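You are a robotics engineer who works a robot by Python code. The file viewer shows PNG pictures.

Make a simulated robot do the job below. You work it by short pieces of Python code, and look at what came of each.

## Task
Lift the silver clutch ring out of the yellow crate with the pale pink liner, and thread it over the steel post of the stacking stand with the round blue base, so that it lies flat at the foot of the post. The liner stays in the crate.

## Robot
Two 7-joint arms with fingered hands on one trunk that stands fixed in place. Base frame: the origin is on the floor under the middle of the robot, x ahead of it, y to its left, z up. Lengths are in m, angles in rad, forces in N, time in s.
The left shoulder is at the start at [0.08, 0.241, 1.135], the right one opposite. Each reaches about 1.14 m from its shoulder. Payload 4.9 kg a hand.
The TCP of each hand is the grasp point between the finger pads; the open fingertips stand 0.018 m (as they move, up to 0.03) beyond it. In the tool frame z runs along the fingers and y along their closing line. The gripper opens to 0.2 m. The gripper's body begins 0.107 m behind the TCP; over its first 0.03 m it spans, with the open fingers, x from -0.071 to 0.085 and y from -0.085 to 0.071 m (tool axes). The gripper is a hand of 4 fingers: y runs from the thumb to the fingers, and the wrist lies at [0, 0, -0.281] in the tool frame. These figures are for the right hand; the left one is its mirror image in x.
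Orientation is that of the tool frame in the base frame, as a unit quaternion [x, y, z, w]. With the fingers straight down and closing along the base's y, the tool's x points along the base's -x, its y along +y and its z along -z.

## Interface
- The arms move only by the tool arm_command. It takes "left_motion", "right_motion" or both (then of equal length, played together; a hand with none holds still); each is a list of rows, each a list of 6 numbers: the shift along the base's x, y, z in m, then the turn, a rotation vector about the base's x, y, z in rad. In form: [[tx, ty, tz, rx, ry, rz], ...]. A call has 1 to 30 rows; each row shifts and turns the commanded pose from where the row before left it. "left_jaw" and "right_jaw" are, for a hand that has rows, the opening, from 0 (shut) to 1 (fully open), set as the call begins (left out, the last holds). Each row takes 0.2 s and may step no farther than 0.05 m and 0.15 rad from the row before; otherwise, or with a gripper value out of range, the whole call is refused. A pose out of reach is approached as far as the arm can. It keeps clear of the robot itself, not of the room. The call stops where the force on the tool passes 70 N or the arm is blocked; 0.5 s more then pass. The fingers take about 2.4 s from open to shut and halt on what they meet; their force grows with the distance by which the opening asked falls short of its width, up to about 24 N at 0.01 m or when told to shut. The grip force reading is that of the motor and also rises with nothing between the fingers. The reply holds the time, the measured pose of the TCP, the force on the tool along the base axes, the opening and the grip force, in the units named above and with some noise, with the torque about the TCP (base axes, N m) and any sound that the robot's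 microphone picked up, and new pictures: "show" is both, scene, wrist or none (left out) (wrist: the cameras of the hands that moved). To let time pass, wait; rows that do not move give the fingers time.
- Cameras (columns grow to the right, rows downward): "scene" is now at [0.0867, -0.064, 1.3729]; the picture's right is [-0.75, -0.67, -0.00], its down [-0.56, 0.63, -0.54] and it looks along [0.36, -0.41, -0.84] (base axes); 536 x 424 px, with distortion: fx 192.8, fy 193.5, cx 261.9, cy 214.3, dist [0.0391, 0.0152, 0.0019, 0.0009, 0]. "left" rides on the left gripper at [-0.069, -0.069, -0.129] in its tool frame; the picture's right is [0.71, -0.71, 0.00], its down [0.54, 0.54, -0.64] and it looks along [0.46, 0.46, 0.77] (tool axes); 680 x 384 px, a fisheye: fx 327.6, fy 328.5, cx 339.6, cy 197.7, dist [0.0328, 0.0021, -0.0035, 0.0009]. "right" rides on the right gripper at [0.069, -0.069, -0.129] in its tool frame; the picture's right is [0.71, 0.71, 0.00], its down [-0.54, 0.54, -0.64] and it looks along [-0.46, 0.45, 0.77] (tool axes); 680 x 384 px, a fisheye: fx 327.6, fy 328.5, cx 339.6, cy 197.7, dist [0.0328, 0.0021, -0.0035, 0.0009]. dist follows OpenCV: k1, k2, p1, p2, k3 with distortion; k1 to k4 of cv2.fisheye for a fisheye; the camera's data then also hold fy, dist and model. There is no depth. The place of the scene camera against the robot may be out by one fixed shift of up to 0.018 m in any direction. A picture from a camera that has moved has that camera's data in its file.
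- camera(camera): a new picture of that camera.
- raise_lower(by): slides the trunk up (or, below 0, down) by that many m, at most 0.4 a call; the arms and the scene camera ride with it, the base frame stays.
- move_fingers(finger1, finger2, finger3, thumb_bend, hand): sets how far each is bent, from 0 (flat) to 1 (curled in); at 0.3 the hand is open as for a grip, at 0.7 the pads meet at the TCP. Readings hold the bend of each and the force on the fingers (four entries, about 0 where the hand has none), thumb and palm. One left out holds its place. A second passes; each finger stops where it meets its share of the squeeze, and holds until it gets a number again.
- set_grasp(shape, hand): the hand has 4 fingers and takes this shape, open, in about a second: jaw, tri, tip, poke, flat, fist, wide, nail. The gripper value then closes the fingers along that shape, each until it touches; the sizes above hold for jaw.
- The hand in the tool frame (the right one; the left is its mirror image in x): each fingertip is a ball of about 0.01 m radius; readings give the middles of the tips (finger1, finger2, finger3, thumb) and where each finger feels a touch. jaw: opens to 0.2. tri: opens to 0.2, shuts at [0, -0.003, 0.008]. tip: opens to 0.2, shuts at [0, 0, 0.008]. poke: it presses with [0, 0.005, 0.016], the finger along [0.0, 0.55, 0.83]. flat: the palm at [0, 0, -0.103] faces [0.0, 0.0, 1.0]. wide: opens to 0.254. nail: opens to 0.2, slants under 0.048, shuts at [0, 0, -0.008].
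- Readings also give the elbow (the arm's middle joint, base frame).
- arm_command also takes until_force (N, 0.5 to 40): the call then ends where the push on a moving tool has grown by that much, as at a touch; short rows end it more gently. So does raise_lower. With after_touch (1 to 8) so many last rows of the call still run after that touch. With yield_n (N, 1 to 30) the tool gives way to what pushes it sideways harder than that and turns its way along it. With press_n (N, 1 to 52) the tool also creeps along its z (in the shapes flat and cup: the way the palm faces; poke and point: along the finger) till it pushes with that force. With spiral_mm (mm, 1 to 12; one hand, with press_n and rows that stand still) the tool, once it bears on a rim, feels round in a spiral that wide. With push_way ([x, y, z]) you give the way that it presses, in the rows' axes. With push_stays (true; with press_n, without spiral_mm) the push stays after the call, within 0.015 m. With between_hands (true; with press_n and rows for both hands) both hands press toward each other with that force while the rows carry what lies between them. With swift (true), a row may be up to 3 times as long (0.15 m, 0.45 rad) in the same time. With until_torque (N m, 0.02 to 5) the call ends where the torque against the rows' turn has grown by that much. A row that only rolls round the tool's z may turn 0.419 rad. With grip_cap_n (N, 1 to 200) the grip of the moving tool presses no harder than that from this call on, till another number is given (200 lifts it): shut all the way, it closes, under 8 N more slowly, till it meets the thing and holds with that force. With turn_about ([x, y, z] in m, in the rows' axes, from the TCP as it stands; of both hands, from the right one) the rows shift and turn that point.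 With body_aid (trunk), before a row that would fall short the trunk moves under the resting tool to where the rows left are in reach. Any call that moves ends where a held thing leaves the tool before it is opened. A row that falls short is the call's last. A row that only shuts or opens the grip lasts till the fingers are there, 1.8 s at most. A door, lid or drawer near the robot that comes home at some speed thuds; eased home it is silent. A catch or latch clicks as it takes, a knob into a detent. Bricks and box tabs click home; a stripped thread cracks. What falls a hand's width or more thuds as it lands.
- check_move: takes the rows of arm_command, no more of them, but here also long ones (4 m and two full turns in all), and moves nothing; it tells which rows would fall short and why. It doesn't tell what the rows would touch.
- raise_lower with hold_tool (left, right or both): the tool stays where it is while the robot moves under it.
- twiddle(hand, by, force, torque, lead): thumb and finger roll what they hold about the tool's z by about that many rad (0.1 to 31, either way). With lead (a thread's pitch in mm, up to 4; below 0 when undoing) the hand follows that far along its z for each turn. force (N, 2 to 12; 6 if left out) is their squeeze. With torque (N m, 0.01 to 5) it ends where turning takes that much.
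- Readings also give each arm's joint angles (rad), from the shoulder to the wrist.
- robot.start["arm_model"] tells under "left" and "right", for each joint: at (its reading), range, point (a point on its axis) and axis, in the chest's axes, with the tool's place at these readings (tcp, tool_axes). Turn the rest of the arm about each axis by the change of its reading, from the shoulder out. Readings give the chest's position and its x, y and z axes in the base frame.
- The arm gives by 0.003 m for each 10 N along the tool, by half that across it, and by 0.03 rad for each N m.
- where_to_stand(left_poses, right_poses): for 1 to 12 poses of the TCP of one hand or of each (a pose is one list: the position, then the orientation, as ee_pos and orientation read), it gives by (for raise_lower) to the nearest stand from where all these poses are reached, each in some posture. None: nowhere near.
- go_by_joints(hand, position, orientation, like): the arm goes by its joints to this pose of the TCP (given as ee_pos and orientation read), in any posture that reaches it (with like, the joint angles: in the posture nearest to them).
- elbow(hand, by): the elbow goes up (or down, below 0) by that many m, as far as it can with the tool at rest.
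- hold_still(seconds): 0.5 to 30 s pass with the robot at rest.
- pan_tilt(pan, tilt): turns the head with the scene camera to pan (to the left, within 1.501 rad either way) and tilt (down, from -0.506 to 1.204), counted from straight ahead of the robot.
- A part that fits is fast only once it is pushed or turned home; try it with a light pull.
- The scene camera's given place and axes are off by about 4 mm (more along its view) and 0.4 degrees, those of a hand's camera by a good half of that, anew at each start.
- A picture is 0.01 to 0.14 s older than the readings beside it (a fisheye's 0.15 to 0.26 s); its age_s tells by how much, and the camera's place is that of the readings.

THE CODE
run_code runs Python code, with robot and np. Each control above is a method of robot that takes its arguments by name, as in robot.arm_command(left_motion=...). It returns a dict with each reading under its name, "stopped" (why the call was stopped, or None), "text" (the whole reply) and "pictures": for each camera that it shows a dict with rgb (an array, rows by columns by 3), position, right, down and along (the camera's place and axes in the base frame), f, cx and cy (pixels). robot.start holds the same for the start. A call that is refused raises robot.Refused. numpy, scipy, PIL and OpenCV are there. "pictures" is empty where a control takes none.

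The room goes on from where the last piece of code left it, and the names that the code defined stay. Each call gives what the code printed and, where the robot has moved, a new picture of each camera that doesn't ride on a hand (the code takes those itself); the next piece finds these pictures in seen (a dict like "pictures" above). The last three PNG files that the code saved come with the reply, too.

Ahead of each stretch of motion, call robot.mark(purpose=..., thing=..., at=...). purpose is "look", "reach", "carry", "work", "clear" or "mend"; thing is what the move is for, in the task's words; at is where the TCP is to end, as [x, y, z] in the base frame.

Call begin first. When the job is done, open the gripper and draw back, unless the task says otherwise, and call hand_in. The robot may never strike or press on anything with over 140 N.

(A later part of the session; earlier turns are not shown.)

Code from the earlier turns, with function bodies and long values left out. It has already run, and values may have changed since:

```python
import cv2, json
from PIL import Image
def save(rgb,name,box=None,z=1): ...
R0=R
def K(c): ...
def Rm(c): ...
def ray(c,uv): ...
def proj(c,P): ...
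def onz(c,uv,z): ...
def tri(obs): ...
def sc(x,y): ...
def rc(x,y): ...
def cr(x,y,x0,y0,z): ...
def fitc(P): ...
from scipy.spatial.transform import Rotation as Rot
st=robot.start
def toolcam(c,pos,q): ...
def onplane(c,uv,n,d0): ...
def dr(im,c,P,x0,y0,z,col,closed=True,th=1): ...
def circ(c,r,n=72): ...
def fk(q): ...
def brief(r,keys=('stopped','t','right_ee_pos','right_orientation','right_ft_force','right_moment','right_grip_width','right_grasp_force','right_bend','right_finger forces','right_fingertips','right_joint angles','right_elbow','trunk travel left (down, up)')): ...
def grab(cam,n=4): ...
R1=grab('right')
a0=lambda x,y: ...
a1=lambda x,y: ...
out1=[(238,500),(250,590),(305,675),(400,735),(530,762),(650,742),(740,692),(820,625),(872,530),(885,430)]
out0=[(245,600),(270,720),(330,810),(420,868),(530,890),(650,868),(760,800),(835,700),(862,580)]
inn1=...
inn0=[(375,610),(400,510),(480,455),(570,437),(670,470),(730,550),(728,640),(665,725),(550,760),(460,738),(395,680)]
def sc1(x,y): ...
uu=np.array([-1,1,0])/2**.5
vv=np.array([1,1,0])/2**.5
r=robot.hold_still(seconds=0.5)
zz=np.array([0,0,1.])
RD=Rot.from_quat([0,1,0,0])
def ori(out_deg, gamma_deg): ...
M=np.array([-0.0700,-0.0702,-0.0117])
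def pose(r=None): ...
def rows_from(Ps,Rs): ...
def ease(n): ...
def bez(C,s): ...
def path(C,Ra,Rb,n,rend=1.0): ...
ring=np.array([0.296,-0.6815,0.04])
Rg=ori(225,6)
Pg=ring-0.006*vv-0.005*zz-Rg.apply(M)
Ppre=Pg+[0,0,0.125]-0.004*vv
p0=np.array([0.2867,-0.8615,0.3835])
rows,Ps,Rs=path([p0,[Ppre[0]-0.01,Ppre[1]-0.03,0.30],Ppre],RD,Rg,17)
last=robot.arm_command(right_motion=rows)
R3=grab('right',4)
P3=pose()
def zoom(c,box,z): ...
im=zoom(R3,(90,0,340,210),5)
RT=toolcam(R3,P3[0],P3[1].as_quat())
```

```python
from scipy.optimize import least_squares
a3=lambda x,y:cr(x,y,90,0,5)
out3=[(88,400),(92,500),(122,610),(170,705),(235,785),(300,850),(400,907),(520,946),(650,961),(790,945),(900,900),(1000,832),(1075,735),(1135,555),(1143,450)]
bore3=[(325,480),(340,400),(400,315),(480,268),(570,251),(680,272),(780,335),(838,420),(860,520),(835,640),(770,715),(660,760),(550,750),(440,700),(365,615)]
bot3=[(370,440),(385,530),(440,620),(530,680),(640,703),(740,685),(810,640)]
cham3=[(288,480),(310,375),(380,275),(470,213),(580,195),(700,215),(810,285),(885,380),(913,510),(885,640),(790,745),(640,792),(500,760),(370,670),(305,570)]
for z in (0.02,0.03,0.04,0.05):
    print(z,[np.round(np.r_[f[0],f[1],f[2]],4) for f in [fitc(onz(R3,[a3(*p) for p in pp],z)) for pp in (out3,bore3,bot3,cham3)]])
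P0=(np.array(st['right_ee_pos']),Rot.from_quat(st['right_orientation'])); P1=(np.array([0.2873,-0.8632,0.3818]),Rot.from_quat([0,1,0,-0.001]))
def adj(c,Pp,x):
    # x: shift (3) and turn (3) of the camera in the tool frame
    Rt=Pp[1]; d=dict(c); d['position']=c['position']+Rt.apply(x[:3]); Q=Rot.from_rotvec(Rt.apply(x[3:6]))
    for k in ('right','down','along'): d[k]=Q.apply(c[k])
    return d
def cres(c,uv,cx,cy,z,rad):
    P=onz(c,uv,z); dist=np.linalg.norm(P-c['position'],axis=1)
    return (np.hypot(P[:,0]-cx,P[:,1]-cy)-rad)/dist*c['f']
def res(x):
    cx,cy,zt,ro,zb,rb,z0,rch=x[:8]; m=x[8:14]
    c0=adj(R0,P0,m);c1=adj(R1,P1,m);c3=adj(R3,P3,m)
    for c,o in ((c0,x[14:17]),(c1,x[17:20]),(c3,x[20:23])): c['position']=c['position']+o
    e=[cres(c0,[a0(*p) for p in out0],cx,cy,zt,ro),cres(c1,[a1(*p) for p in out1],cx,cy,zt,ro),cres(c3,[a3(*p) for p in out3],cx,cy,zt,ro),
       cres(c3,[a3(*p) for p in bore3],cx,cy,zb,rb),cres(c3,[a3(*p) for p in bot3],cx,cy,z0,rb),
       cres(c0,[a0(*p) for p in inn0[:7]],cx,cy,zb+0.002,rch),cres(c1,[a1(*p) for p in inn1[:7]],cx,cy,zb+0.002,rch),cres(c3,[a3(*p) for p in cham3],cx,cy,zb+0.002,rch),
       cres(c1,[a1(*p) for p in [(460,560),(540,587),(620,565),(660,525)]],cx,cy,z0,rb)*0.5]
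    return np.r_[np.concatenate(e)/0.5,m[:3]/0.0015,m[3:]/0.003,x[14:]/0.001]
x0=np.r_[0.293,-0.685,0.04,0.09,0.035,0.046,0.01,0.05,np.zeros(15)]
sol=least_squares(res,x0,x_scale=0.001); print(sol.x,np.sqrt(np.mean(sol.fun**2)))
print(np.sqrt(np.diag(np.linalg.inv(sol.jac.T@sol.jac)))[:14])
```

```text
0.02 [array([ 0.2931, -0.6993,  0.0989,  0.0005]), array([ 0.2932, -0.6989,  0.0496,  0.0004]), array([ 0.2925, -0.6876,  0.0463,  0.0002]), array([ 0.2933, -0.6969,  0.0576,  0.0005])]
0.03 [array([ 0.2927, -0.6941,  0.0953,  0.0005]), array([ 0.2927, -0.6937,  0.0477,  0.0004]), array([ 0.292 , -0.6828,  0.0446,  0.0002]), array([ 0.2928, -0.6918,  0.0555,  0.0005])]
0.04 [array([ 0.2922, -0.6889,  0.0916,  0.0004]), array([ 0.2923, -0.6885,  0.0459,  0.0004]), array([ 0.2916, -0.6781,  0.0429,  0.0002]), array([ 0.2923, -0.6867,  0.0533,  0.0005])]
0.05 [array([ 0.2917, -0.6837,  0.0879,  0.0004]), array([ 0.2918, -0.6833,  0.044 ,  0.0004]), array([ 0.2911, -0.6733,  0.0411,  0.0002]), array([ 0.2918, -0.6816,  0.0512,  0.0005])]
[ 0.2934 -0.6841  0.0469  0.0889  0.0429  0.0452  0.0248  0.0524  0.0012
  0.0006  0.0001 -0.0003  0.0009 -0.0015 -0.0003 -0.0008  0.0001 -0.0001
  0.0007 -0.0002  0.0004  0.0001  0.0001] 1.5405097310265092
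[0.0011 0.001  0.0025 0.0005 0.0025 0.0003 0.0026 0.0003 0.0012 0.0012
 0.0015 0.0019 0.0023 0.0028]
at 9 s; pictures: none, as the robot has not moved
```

```python
from scipy.ndimage import map_coordinates, gaussian_filter
mnt=sol.x[8:14]
C0=adj(R0,P0,mnt);C1=adj(R1,P1,mnt);C3=adj(R3,P3,mnt)
def ortho(c,ur,vr,z,st_=0.0005):
    U,V=np.meshgrid(np.arange(*ur,st_),np.arange(*vr,st_))
    P=U.reshape(-1,1)*uu+V.reshape(-1,1)*vv+z*zz; q=proj(c,P)
    return np.stack([map_coordinates(np.asarray(c['rgb'],float)[...,k],[q[:,1],q[:,0]],order=3,cval=0).reshape(U.shape) for k in range(3)],-1)
def hp(I): g=I[...,1]; return gaussian_filter(g,2)-gaussian_filter(g,12)
for ca,n in ((C0,'0'),(C1,'1')):
  for z in np.arange(-0.005,0.04,0.005):
    A=hp(ortho(ca,(-0.92,-0.80),(-0.30,-0.17),z)).astype(np.float32);B=hp(ortho(C3,(-0.92,-0.80),(-0.30,-0.17),z)).astype(np.float32)
    m=cv2.matchTemplate(A,B[30:-30,30:-30],cv2.TM_CCOEFF_NORMED); i=np.unravel_index(m.argmax(),m.shape)
    print(n,round(z,3),round(float(m.max()),2),'dv,du mm',(np.array(i)-30)*0.5)
ims=[ortho(c,(-0.95,-0.45),(-0.40,-0.10),0.045) for c in (C1,C3)]
save(np.clip(np.vstack(ims),0,255),'a.png')
ims=[ortho(c,(-0.95,-0.45),(-0.40,-0.10),0.012) for c in (C1,C3)]
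save(np.clip(np.vstack(ims),0,255),'b.png')
```

```text
0 -0.005 0.45 dv,du mm [7.  8.5]
0 0.0 0.56 dv,du mm [4.5 4. ]
0 0.005 0.8 dv,du mm [ 1.5 -1. ]
0 0.01 0.88 dv,du mm [-1. -5.]
0 0.015 0.88 dv,du mm [-4.  -9.5]
0 0.02 0.67 dv,du mm [ -7. -14.]
0 0.025 0.23 dv,du mm [ -9.5 -15. ]
0 0.03 0.24 dv,du mm [ 1.5 -8.5]
0 0.035 0.23 dv,du mm [ -1.5 -13. ]
1 -0.005 0.5 dv,du mm [8. 8.]
1 0.0 0.63 dv,du mm [4.5 4. ]
1 0.005 0.85 dv,du mm [ 1.5 -0.5]
1 0.01 0.91 dv,du mm [-2. -5.]
1 0.015 0.89 dv,du mm [-5.5 -9.5]
1 0.02 0.67 dv,du mm [ -9.  -13.5]
1 0.025 0.38 dv,du mm [-12. -15.]
1 0.03 0.24 dv,du mm [-2.5 -8.5]
1 0.035 0.23 dv,du mm [1.  8.5]
at 9 s; pictures: a.png, b.png
```

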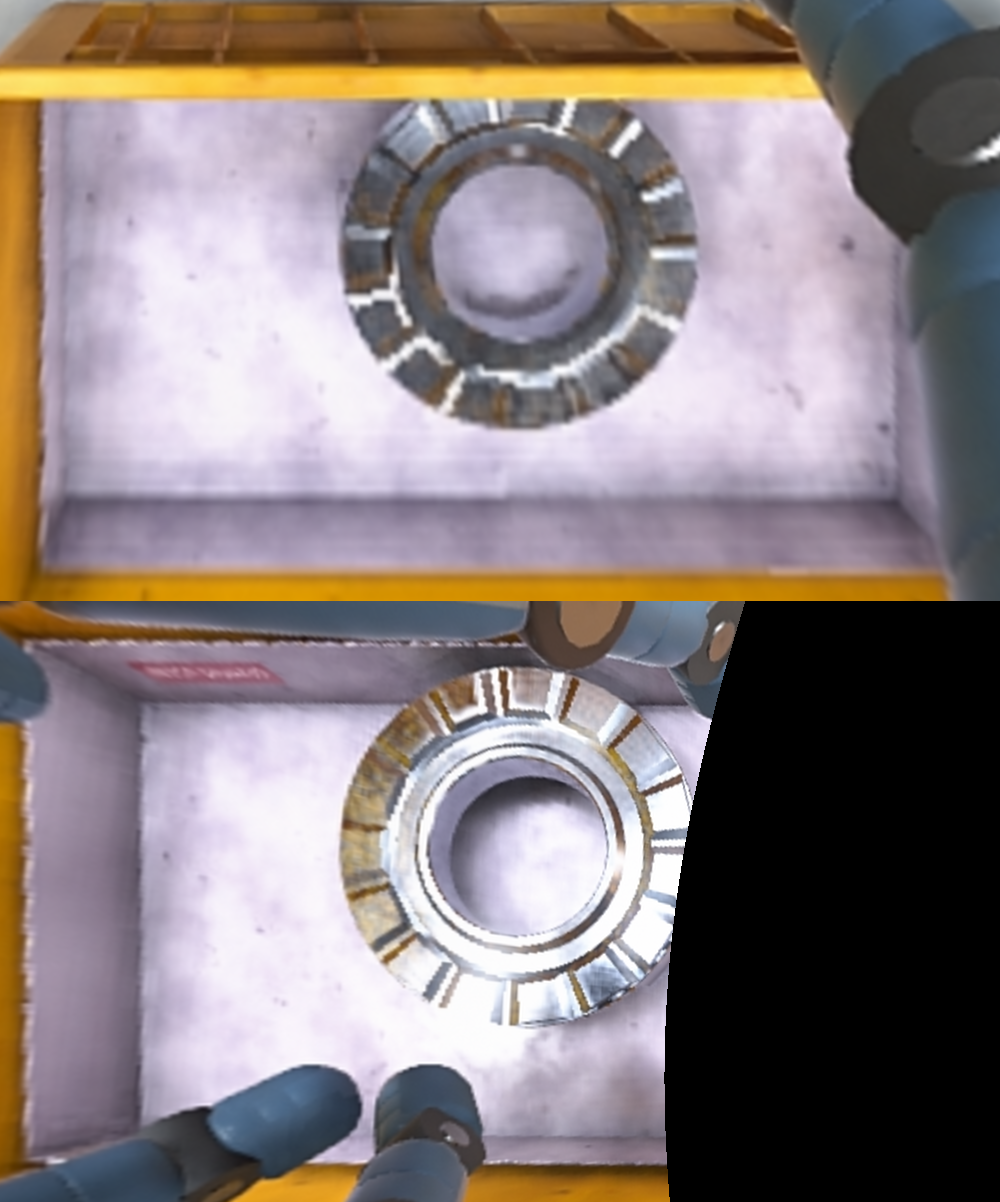

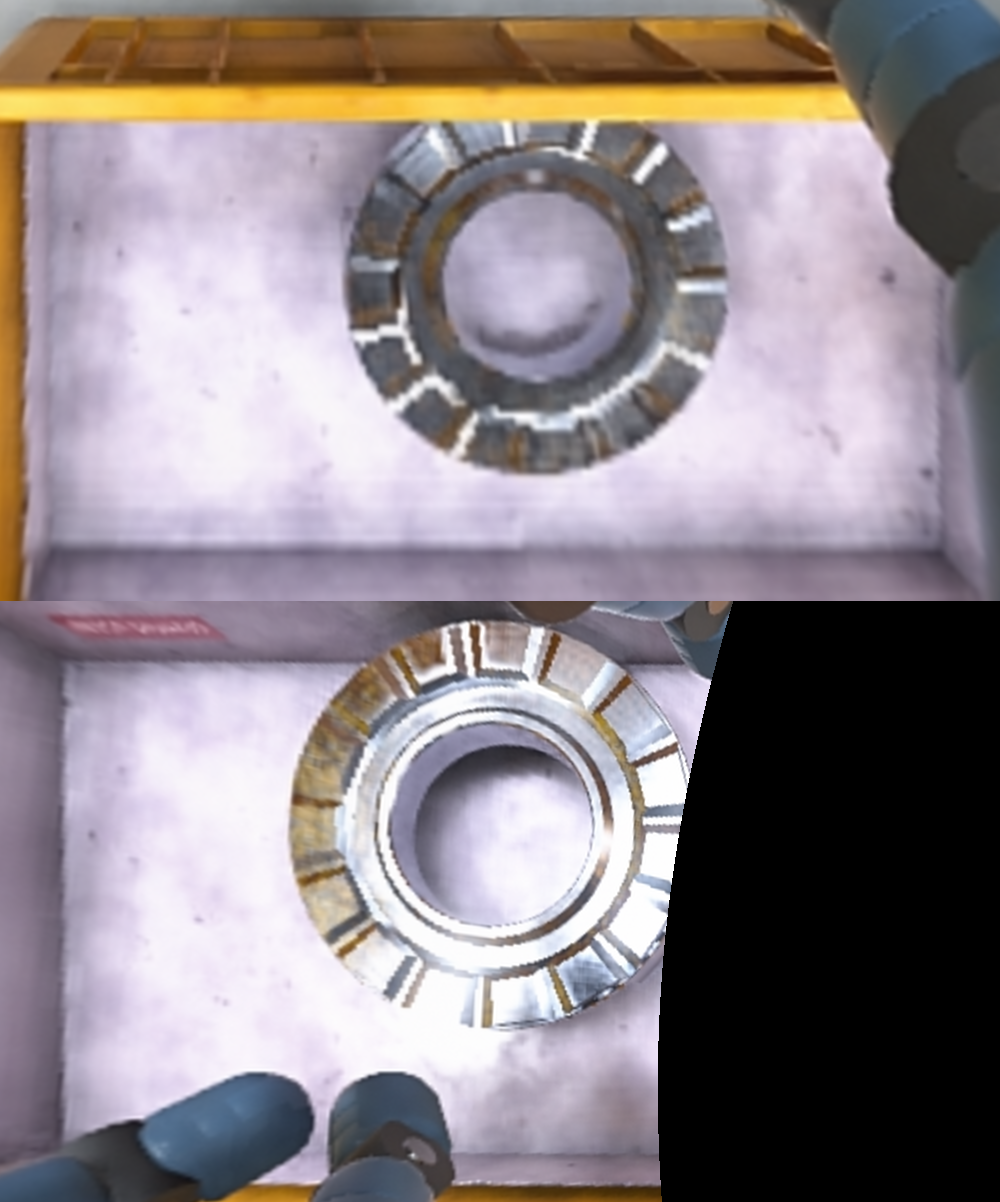

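```python
ring=np.array([0.2934,-0.6841,0.046])
M=np.array([-0.0698,-0.0700,-0.0115])
Rg=ori(225,3)
Pg=ring-0.001*vv-0.005*zz-Rg.apply(M); print('grasp',Pg,Pg@vv)
Pn=Pg+[0,0,0.035]
pc_,Rc_=pose()
rows,Ps,Rs=path([pc_,Pn],Rc_,Rg,8)
robot.mark(purpose='reach',thing='silver clutch ring',at=list(map(float,Pg)))
last=robot.arm_command(right_motion=rows); brief(last); print('aim',Pn)
R4=grab('right',4); P4=pose(); save(R4['rgb'],'r.png',None,2)
C4=adj(R4,P4,mnt)
im=zoom(R4,(40,0,380,330),4)
for z,rad,col in ((0.0469,0.0889,(255,0,0)),(0.0429,0.0452,(0,255,0)),(0.025,0.0452,(0,0,255)),(0.006,0.0889,(0,0,255))):
    dr(im,C4,circ([ring[0],ring[1],z],rad),40,0,4,col)
Image.fromarray(im).save('b.png')
```

```text
grasp [ 0.363  -0.6147  0.0347] -0.17794670322743625
max step 0.01494275171645611 0.009754222373182957
stopped None
t 10.8
right_ee_pos [0.3639, -0.6169, 0.0705]
right_orientation [0.707, 0.707, 0.023, 0.002]
right_ft_force [-0.2, -0.4, 0.4]
right_moment [-0.02, 0.0, 0.0]
right_grip_width 0.1288
right_grasp_force 0.0
right_bend [0.66, 0.66, 0.0, 0.0]
right_finger forces [0.1, 0.0, 0.0, 0.0, 0.1, 0.1]
right_fingertips [[0.02, -0.0004, 0.0089], [0.0006, 0.0198, 0.0087], [-0.1398, 0.0007, -0.0108], [0.0004, -0.1404, -0.0121]]
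right_joint angles [1.218, 0.148, -0.335, 1.037, 0.105, -1.18, -0.929]
right_elbow [0.1304, -0.3306, 0.5462]
trunk travel left (down, up) [-0.003, 0.837]
* right joints allow a turn about the tool's z of [4.014, -2.094]
aim [ 0.363  -0.6147  0.0697]
at 11 s; pictures: scene, r.png, b.png
```

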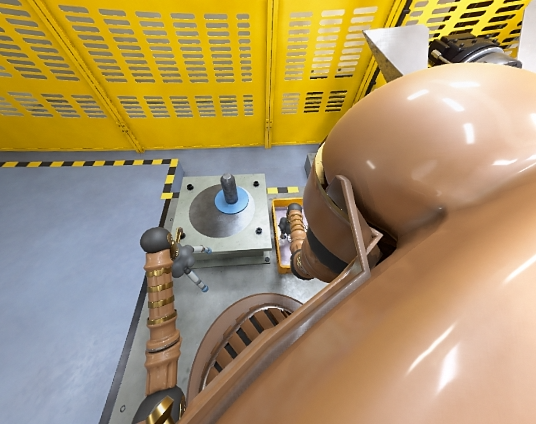

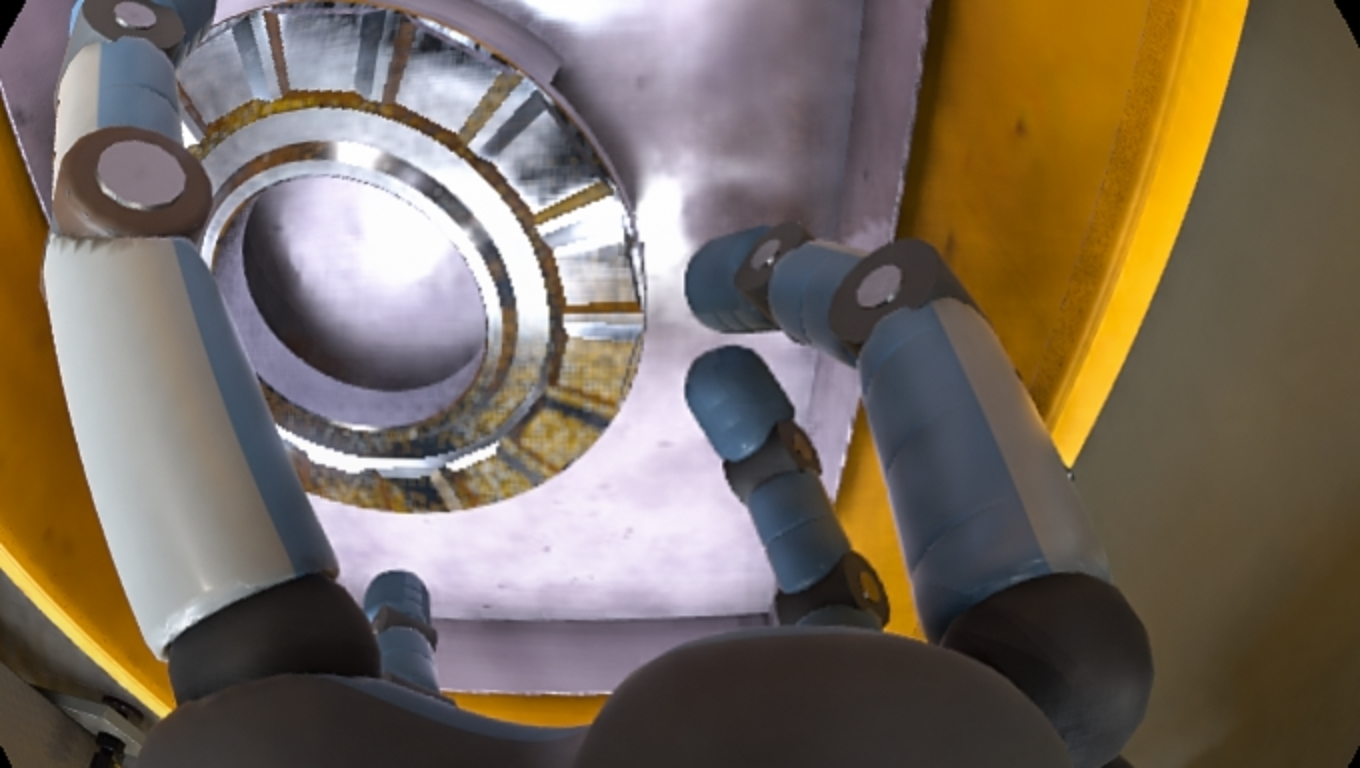

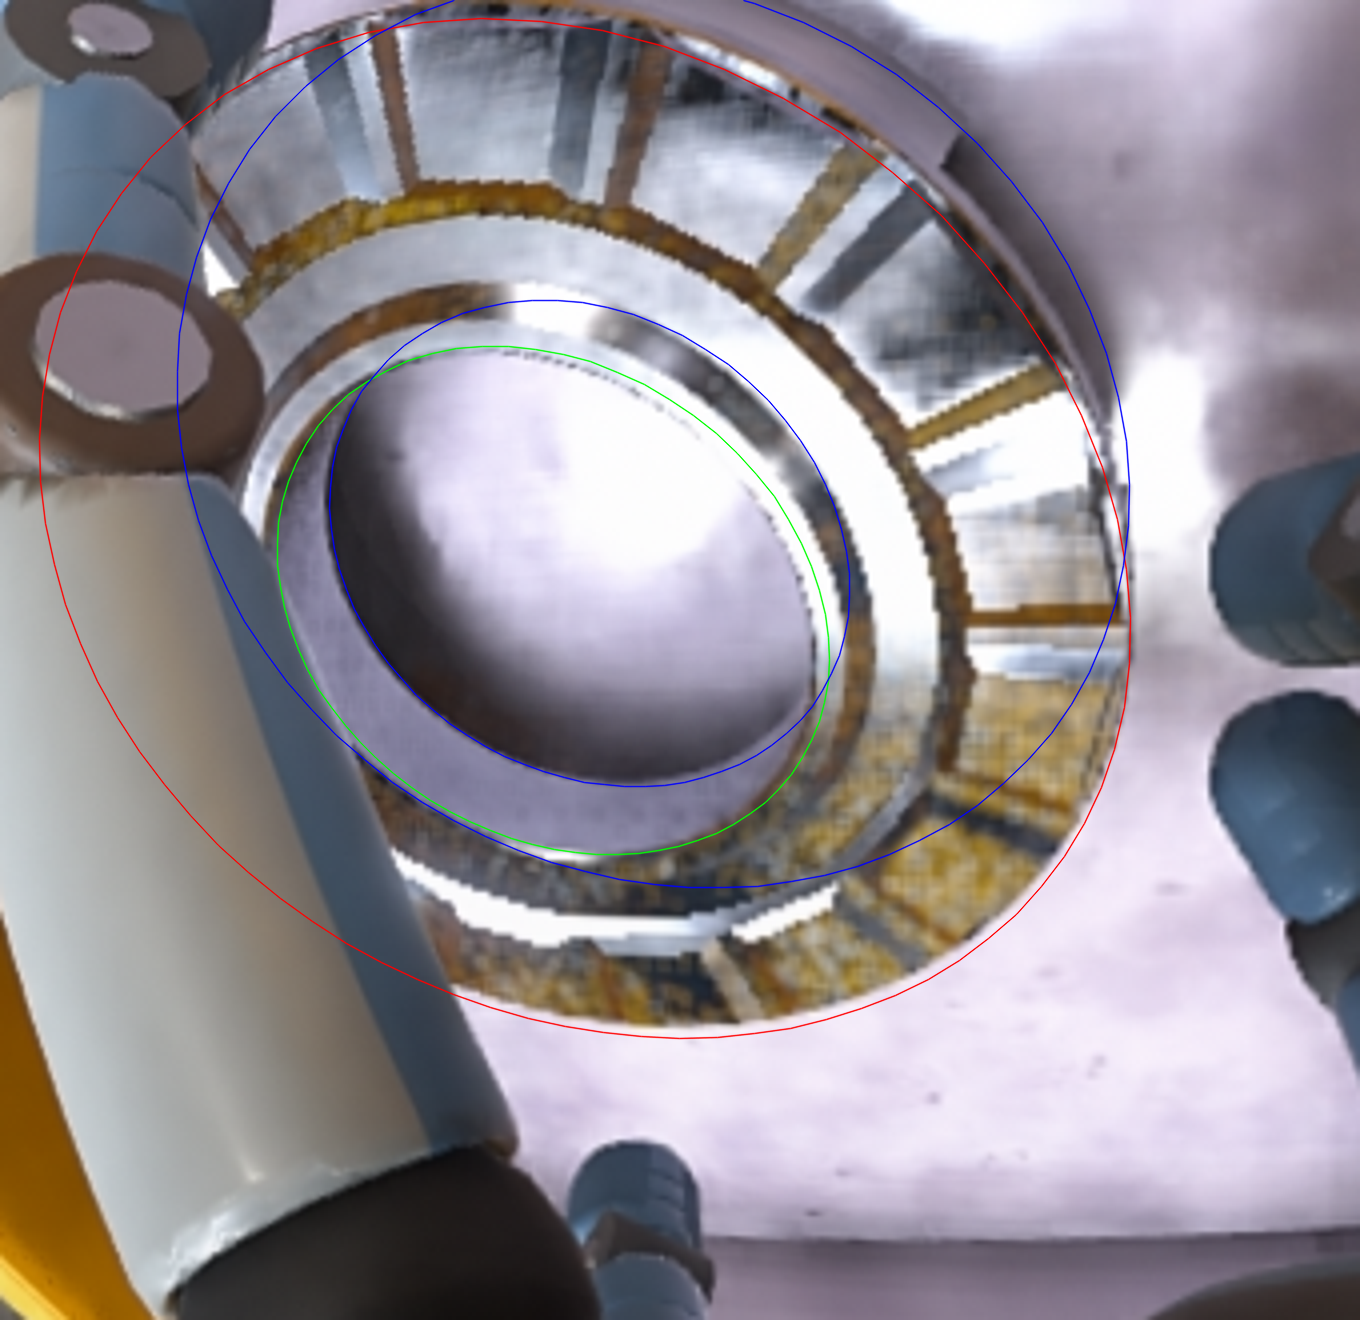

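```python
g=dict(R4); g['rgb']=np.clip(R4['rgb'],0,255)
Image.fromarray(zoom(g,(170,0,340,170),8)).save('a.png')
im=zoom(R4,(40,0,380,330),4); Image.fromarray(im).save('b.png')
RT=toolcam(C4,P4[0],P4[1].as_quat())
im=zoom(R4,(160,100,440,340),5)
for t in last['right_fingertips']:
    t=np.array(t); d=t-RT['position']; d/=np.linalg.norm(d); e1=np.cross(d,[0,0,1]);e1/=np.linalg.norm(e1);e2=np.cross(d,e1)
    a=np.linspace(0,2*np.pi,60)[:,None]; dr(im,RT,t+0.01*(np.cos(a)*e1+np.sin(a)*e2),160,100,5,(255,0,0))
Image.fromarray(im).save('c.png')
```

```text
at 11 s; pictures: a.png, b.png, c.png
```

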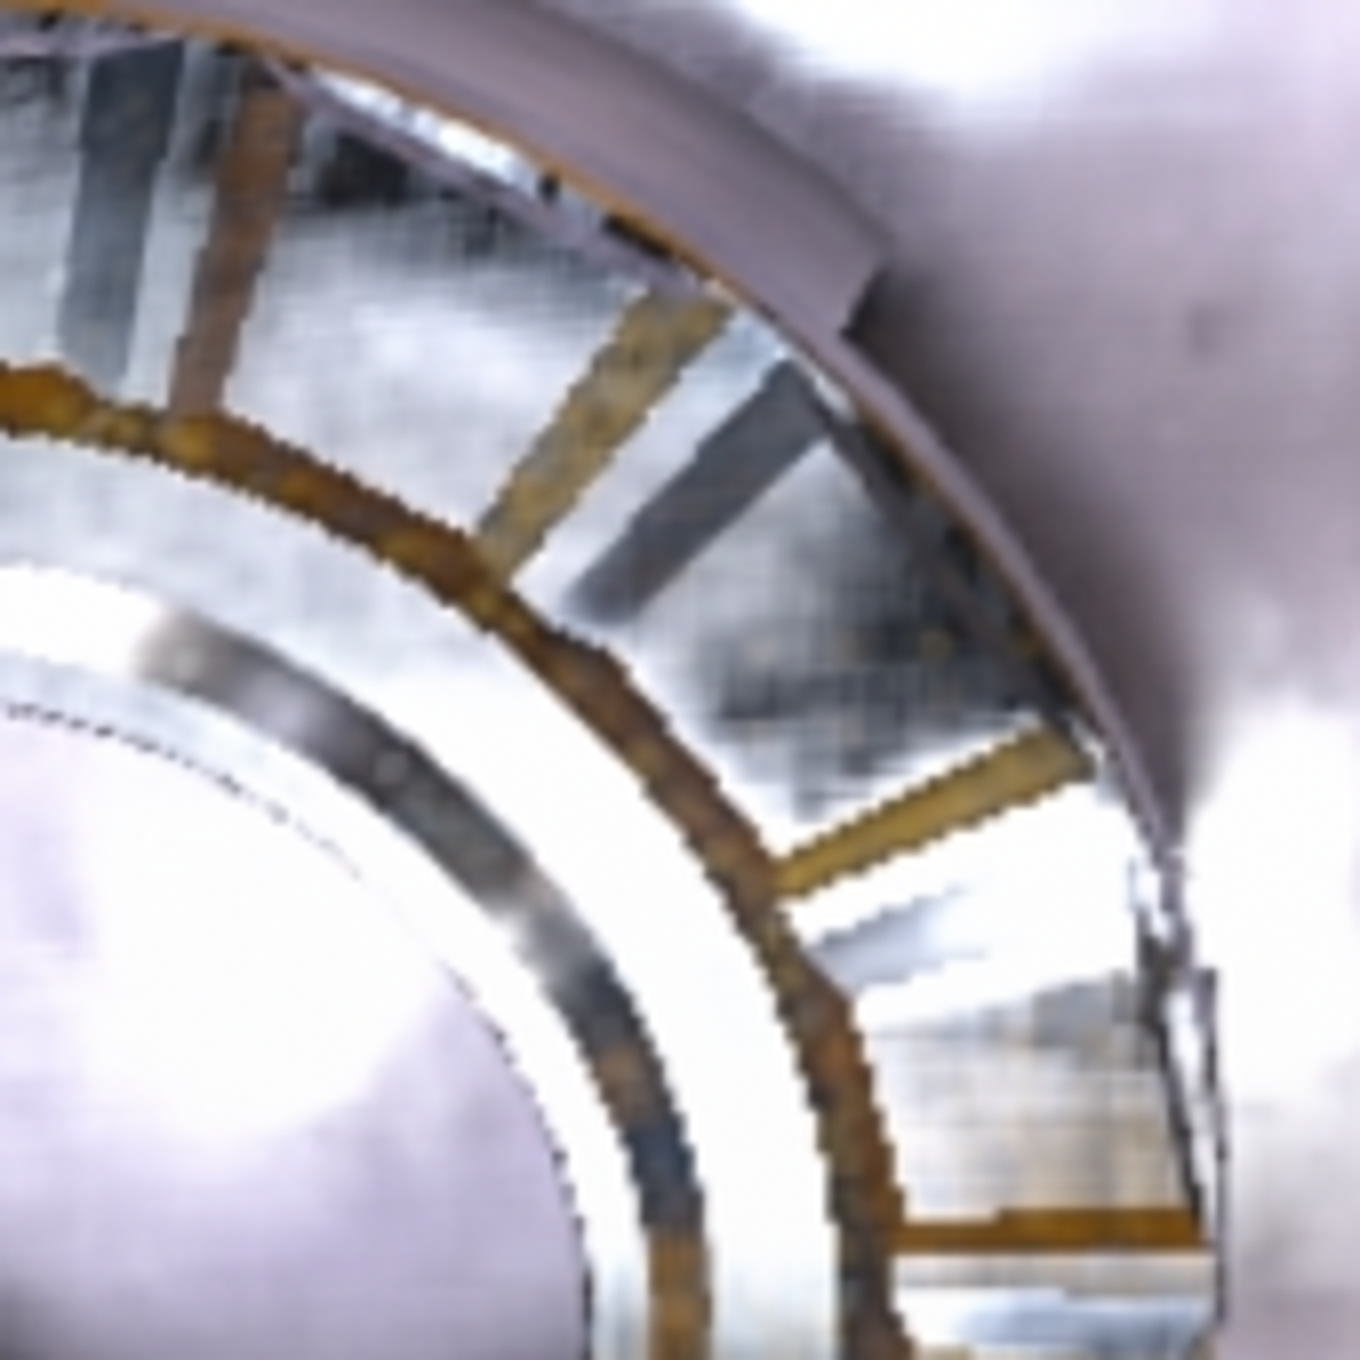

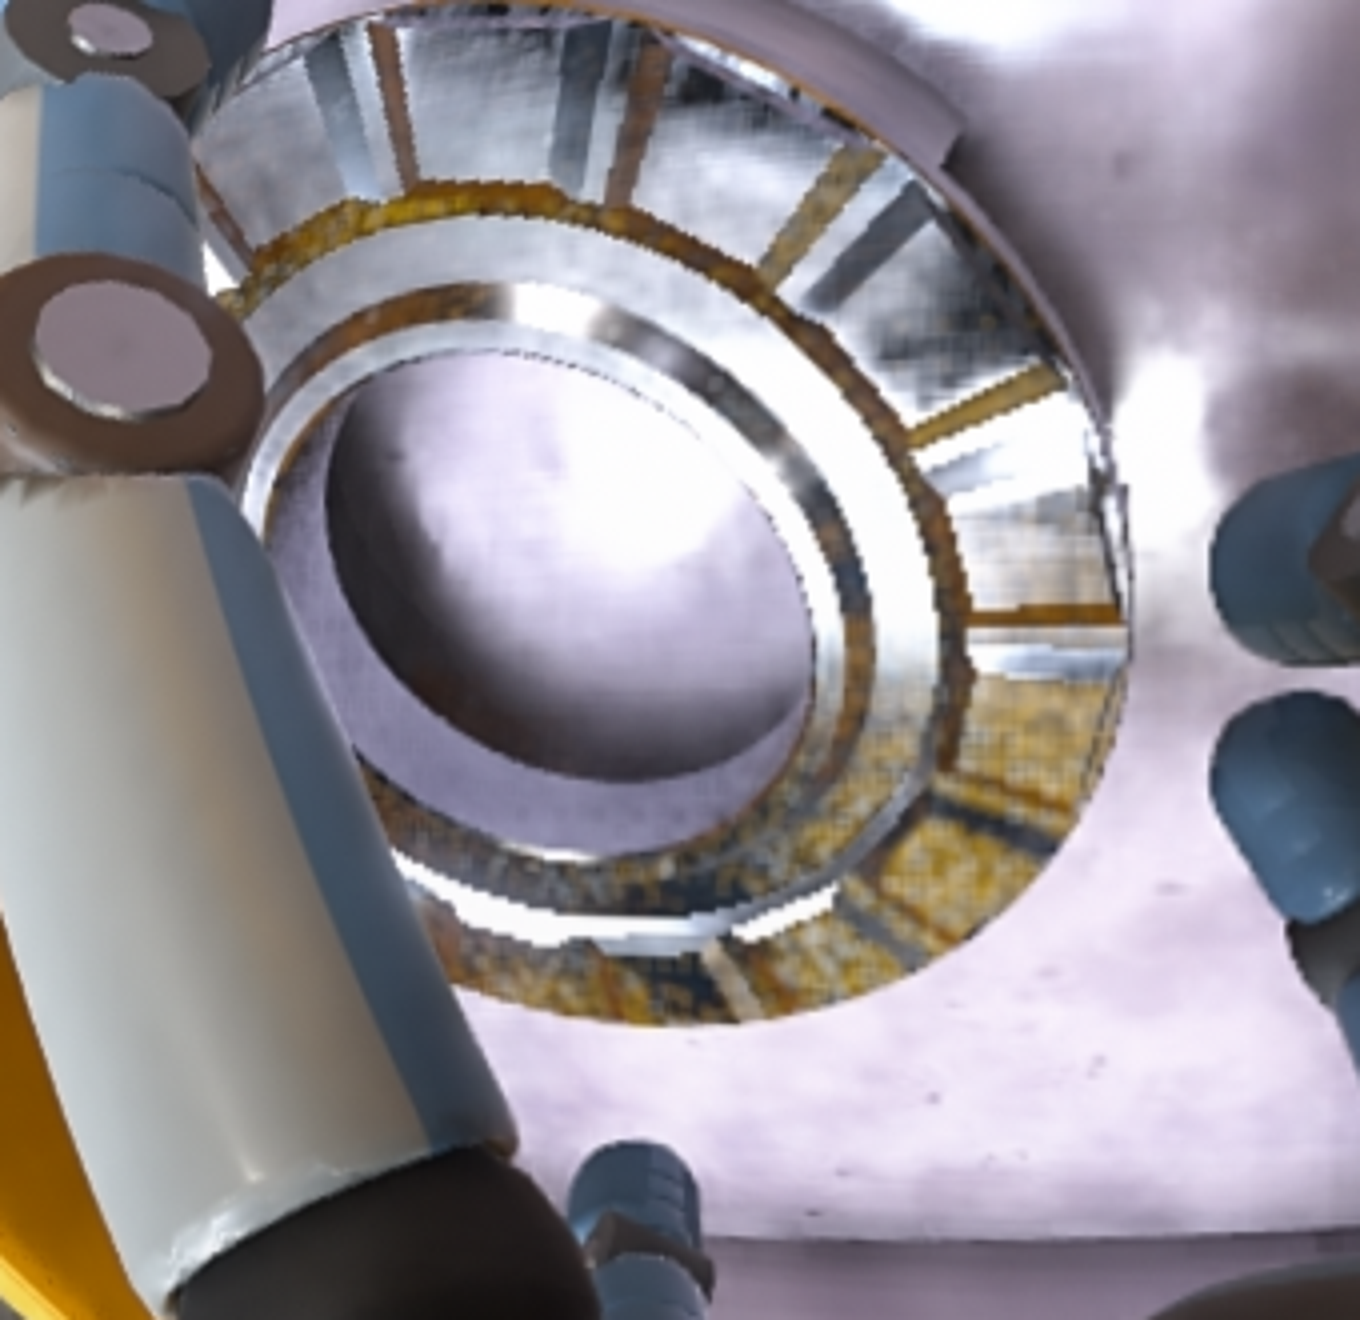

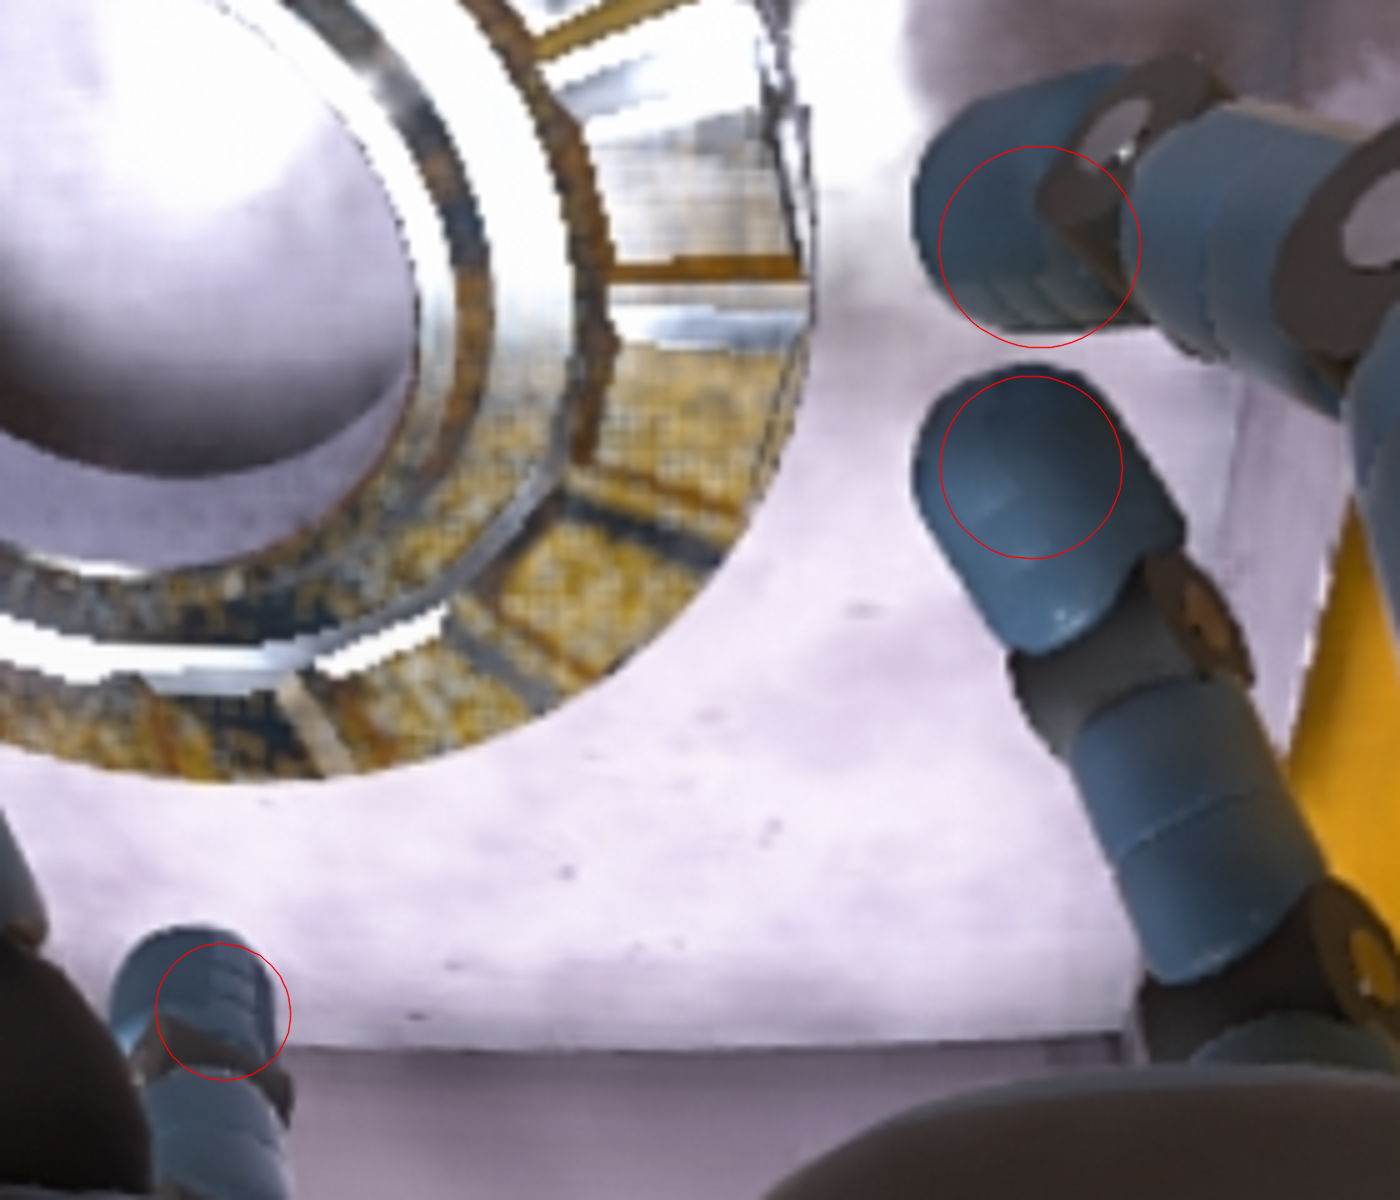

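```python
a4=lambda x,y:cr(x,y,40,0,4); a4b=lambda x,y:cr(x,y,170,0,8); a4c=lambda x,y:cr(x,y,160,100,5)
out4=[a4c(*p) for p in [(0,752),(120,775),(240,784),(360,772),(480,742),(600,680),(700,595),(770,490),(805,380),(815,280)]]+[a4b(*p) for p in [(200,8),(400,75),(560,165),(740,295),(900,430),(1030,600),(1110,740)]]+[a4(*p) for p in [(260,48),(330,20),(200,118)]]
bore4=[a4(*p) for p in [(340,402),(400,365),(500,351),(600,372),(700,430),(780,525),(812,640),(795,745),(730,825),(620,857),(500,846),(400,790)]]
bot4=[a4(*p) for p in [(326,490),(345,600),(410,695),(510,760),(630,783),(730,762),(790,722)]]
tipobs=[(a4c(1040-24,247-13),0),(a4c(1031-24,467-13),1),(a4c(223-22,1012-12),2)]
tips4=np.array(last['right_fingertips'])
RT4=toolcam(R4,P4[0],P4[1].as_quat()); Pid=(np.zeros(3),Rot.identity())
def res(x):
    cx,cy,zt,ro,zb,rb,z0,rch=x[:8]; m=x[8:14]
    c0=adj(R0,P0,m);c1=adj(R1,P1,m);c3=adj(R3,P3,m);c4=adj(R4,P4,m)
    for c,o in ((c0,x[14:17]),(c1,x[17:20]),(c3,x[20:23]),(c4,x[23:26])): c['position']=c['position']+o
    ct=adj(RT4,Pid,m)
    e=[cres(c0,[a0(*p) for p in out0],cx,cy,zt,ro),cres(c1,[a1(*p) for p in out1],cx,cy,zt,ro),cres(c3,[a3(*p) for p in out3],cx,cy,zt,ro),
       cres(c3,[a3(*p) for p in bore3],cx,cy,zb,rb),cres(c3,[a3(*p) for p in bot3],cx,cy,z0,rb),
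       cres(c4,out4,cx,cy,zt,ro),cres(c4,bore4,cx,cy,zb,rb),cres(c4,bot4,cx,cy,z0,rb),
       np.concatenate([(proj(ct,tips4[i])[0]-uv)*0.5 for uv,i in tipobs])]
    return np.r_[np.concatenate(e)/0.5,m[:3]/0.002,m[3:]/0.004,x[14:]/0.001]
x0=np.r_[0.293,-0.685,0.04,0.09,0.035,0.046,0.02,0.05,np.zeros(18)]
sol=least_squares(res,x0,x_scale=0.001); print(sol.x,np.sqrt(np.mean(sol.fun**2)))
mnt=sol.x[8:14]; C4=adj(R4,P4,mnt)
ring4=np.r_[sol.x[:2],sol.x[2]]-sol.x[23:26]; print('ring as seen from here',ring4,ring4@uu,ring4@vv)
def oncyl(c,uv,cen,rad):
    out=[]
    for d in ray(c,uv):
        o=c['position'][:2]-cen[:2]; A=d[:2]@d[:2];B=o@d[:2];Cc=o@o-rad**2
        t=(-B-np.sqrt(max(B*B-A*Cc,0)))/A; P=c['position']+t*d
        out.append([P[2],np.degrees(np.arctan2(P[1]-cen[1],P[0]-cen[0]))])
    return np.array(out)
print(oncyl(C4,[a4b(*p) for p in [(520,0),(700,95),(885,250),(840,335),(920,410),(1050,590),(1215,975)]],ring4,sol.x[3]))
T=P4[0]+P4[1].apply(tips4); print('tips u',T@uu-ring4@uu,'v',T@vv-ring4@vv,'z',T[:,2])
```

```text
[ 0.2926 -0.6808  0.047   0.089   0.0486  0.0441  0.0291  2.3166  0.0012
  0.0032 -0.0016 -0.0001  0.0089  0.0039  0.0022 -0.0003  0.0004  0.001
  0.0001  0.0002 -0.0018 -0.     -0.0011 -0.0014  0.0002  0.0005] 1.4851117932044082
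ring as seen from here [ 0.294  -0.681   0.0465] -0.6894166363233731 -0.27365721857409486
[[  0.0085 106.9737]
 [  0.01    97.389 ]
 [  0.0129  86.2536]
 [  0.0397  86.1356]
 [  0.0383  81.6156]
 [  0.0394  72.4783]
 [  0.0314  50.7905]]
tips u [ 0.0103 -0.0177 -0.1034  0.0955] v [ 0.109   0.1096 -0.004  -0.0047] z [0.0622 0.0625 0.0772 0.0776]
at 11 s; pictures: none, as the robot has not moved
```

```python
RT=toolcam(C4,P4[0],P4[1].as_quat())
print('thumb joints',onplane(RT,[rc(133,15),rc(140,173)],[1,0,0],0.012))
sh=0.004*uu+0.0033*vv
rows=[list(map(float,np.r_[sh*f+[0,0,-dz],0,0,0])) for f,dz in [(0.35,0.004),(0.35,0.005),(0.3,0.005),(0,0.005),(0,0.005),(0,0.004),(0,0.003),(0,0.002),(0,0.002)]]
last=robot.arm_command(right_motion=rows,until_force=6); brief(last)
R5=grab('right',4); P5=pose(); save(R5['rgb'],'r.png',None,2)
T=P5[0]+P5[1].apply(last['right_fingertips']); print('tips u',T@uu-ring4@uu,'v',T@vv-ring4@vv,'z',T[:,2])
```

```text
thumb joints [[ 0.012  -0.1289 -0.0412]
 [ 0.012  -0.1019 -0.0684]]
stopped None
t 13.1
right_ee_pos [0.3634, -0.6125, 0.0368]
right_orientation [0.707, 0.707, 0.017, 0.004]
right_ft_force [0.4, -2.4, 4.5]
right_moment [-0.38, 0.26, -0.01]
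right_grip_width 0.1296
right_grasp_force 5.6
right_bend [0.66, 0.66, 0.06, 0.08]
right_finger forces [0.1, 0.0, 6.7, 0.0, 4.0, 0.0]
right_fingertips [[0.02, -0.0004, 0.0089], [0.0006, 0.0198, 0.0087], [-0.1387, 0.0003, -0.0107], [-0.0006, -0.1418, -0.0134]]
right_joint angles [1.237, 0.194, -0.415, 0.89, 0.131, -1.061, -0.894]
right_elbow [0.1384, -0.3538, 0.554]
trunk travel left (down, up) [-0.003, 0.837]
* right_touch [None, None, [-0.1298, -0.0047, -0.0171], [-0.0063, -0.1336, -0.0192]]
* right joints allow a turn about the tool's z of [4.014, -2.094]
tips u [ 0.0137 -0.0143 -0.0989  0.0993] v [ 0.1117  0.1122 -0.0007 -0.0036] z [0.0283 0.0287 0.045  0.046 ]
at 13 s; pictures: scene, r.png
```

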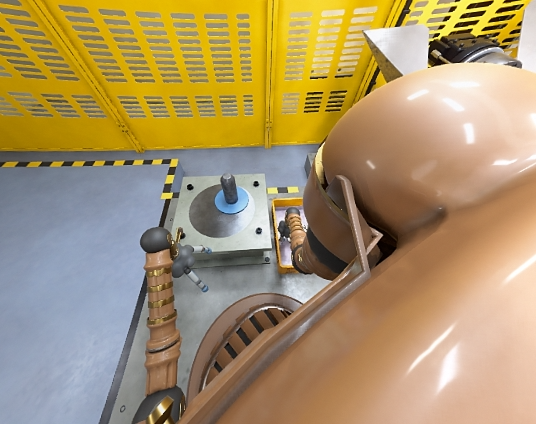

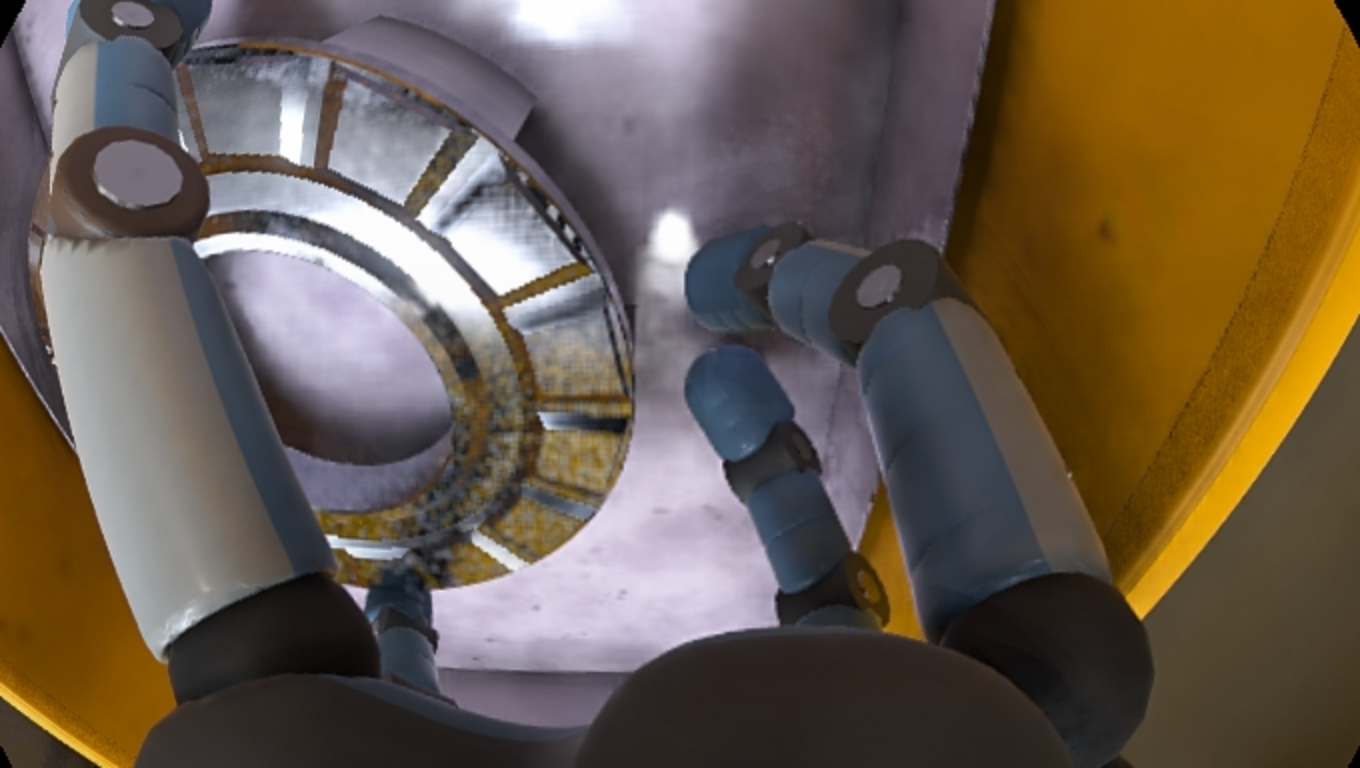

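```python
last=robot.move_fingers(finger2=0.735,finger3=0.35,thumb_bend=0.35,hand='right'); brief(last)
R6=grab('right',3); P6=pose(); save(R6['rgb'],'r.png',None,2)
T=P6[0]+P6[1].apply(last['right_fingertips']); print('tips u',T@uu-ring4@uu,'v',T@vv-ring4@vv,'z',T[:,2])
```

```text
stopped None
t 14.3
right_ee_pos [0.3605, -0.6105, 0.0392]
right_orientation [0.711, 0.703, 0.007, -0.01]
right_ft_force [-9.2, 1.1, 12.3]
right_moment [-0.21, 1.29, -0.32]
right_grip_width 0.1166
right_grasp_force 19.8
right_bend [0.66, 0.73, 0.0, 0.33]
right_finger forces [0.0, 0.1, 15.3, 0.1, 24.5, 0.0]
right_fingertips [[0.02, -0.0004, 0.0089], [0.0012, 0.0034, 0.0032], [-0.1422, 0.0074, -0.0124], [-0.0002, -0.1284, -0.0033]]
right_joint angles [1.225, 0.204, -0.422, 0.88, 0.11, -1.089, -0.855]
right_elbow [0.1368, -0.3555, 0.5539]
trunk travel left (down, up) [-0.003, 0.837]
* left_mean force [0.25, -0.04, 0.0]
* right_mean force [-5.34, -0.18, 9.91]
* right_touch [None, None, [-0.1349, 0.0029, -0.0164], [-0.0047, -0.1204, -0.0123]]
tips u [ 0.0173  0.0013 -0.1021  0.0944] v [0.111  0.1002 0.0002 0.0069] z [0.0308 0.036  0.0481 0.0431]
at 14 s; pictures: scene, r.png
```

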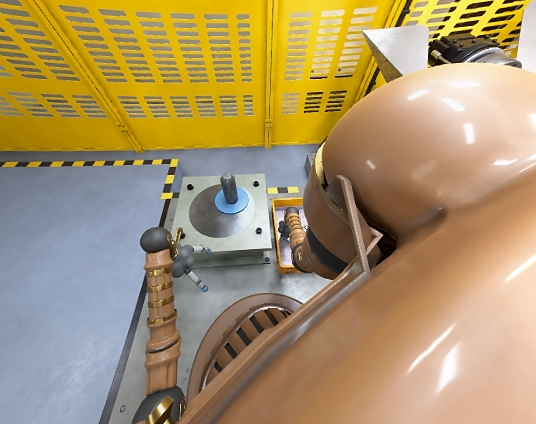

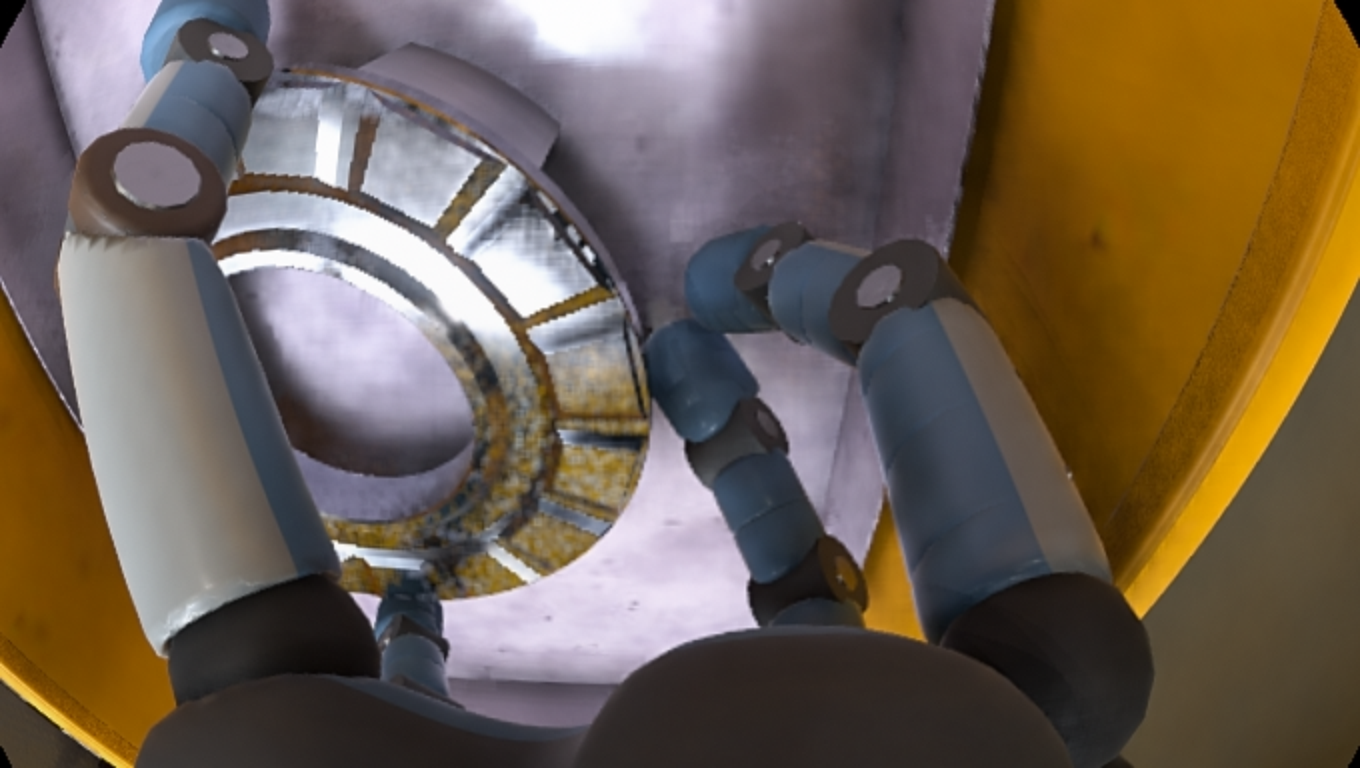

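```python
RT=toolcam(adj(R6,P6,mnt),P6[0],P6[1].as_quat())
im=zoom(R6,(20,0,420,330),4); Image.fromarray(im).save('b.png')
print(robot.camera(camera='right').keys())
```

```text
dict_keys(['stopped', 'text', 'taken', 'pictures'])
at 14 s; pictures: b.png
```

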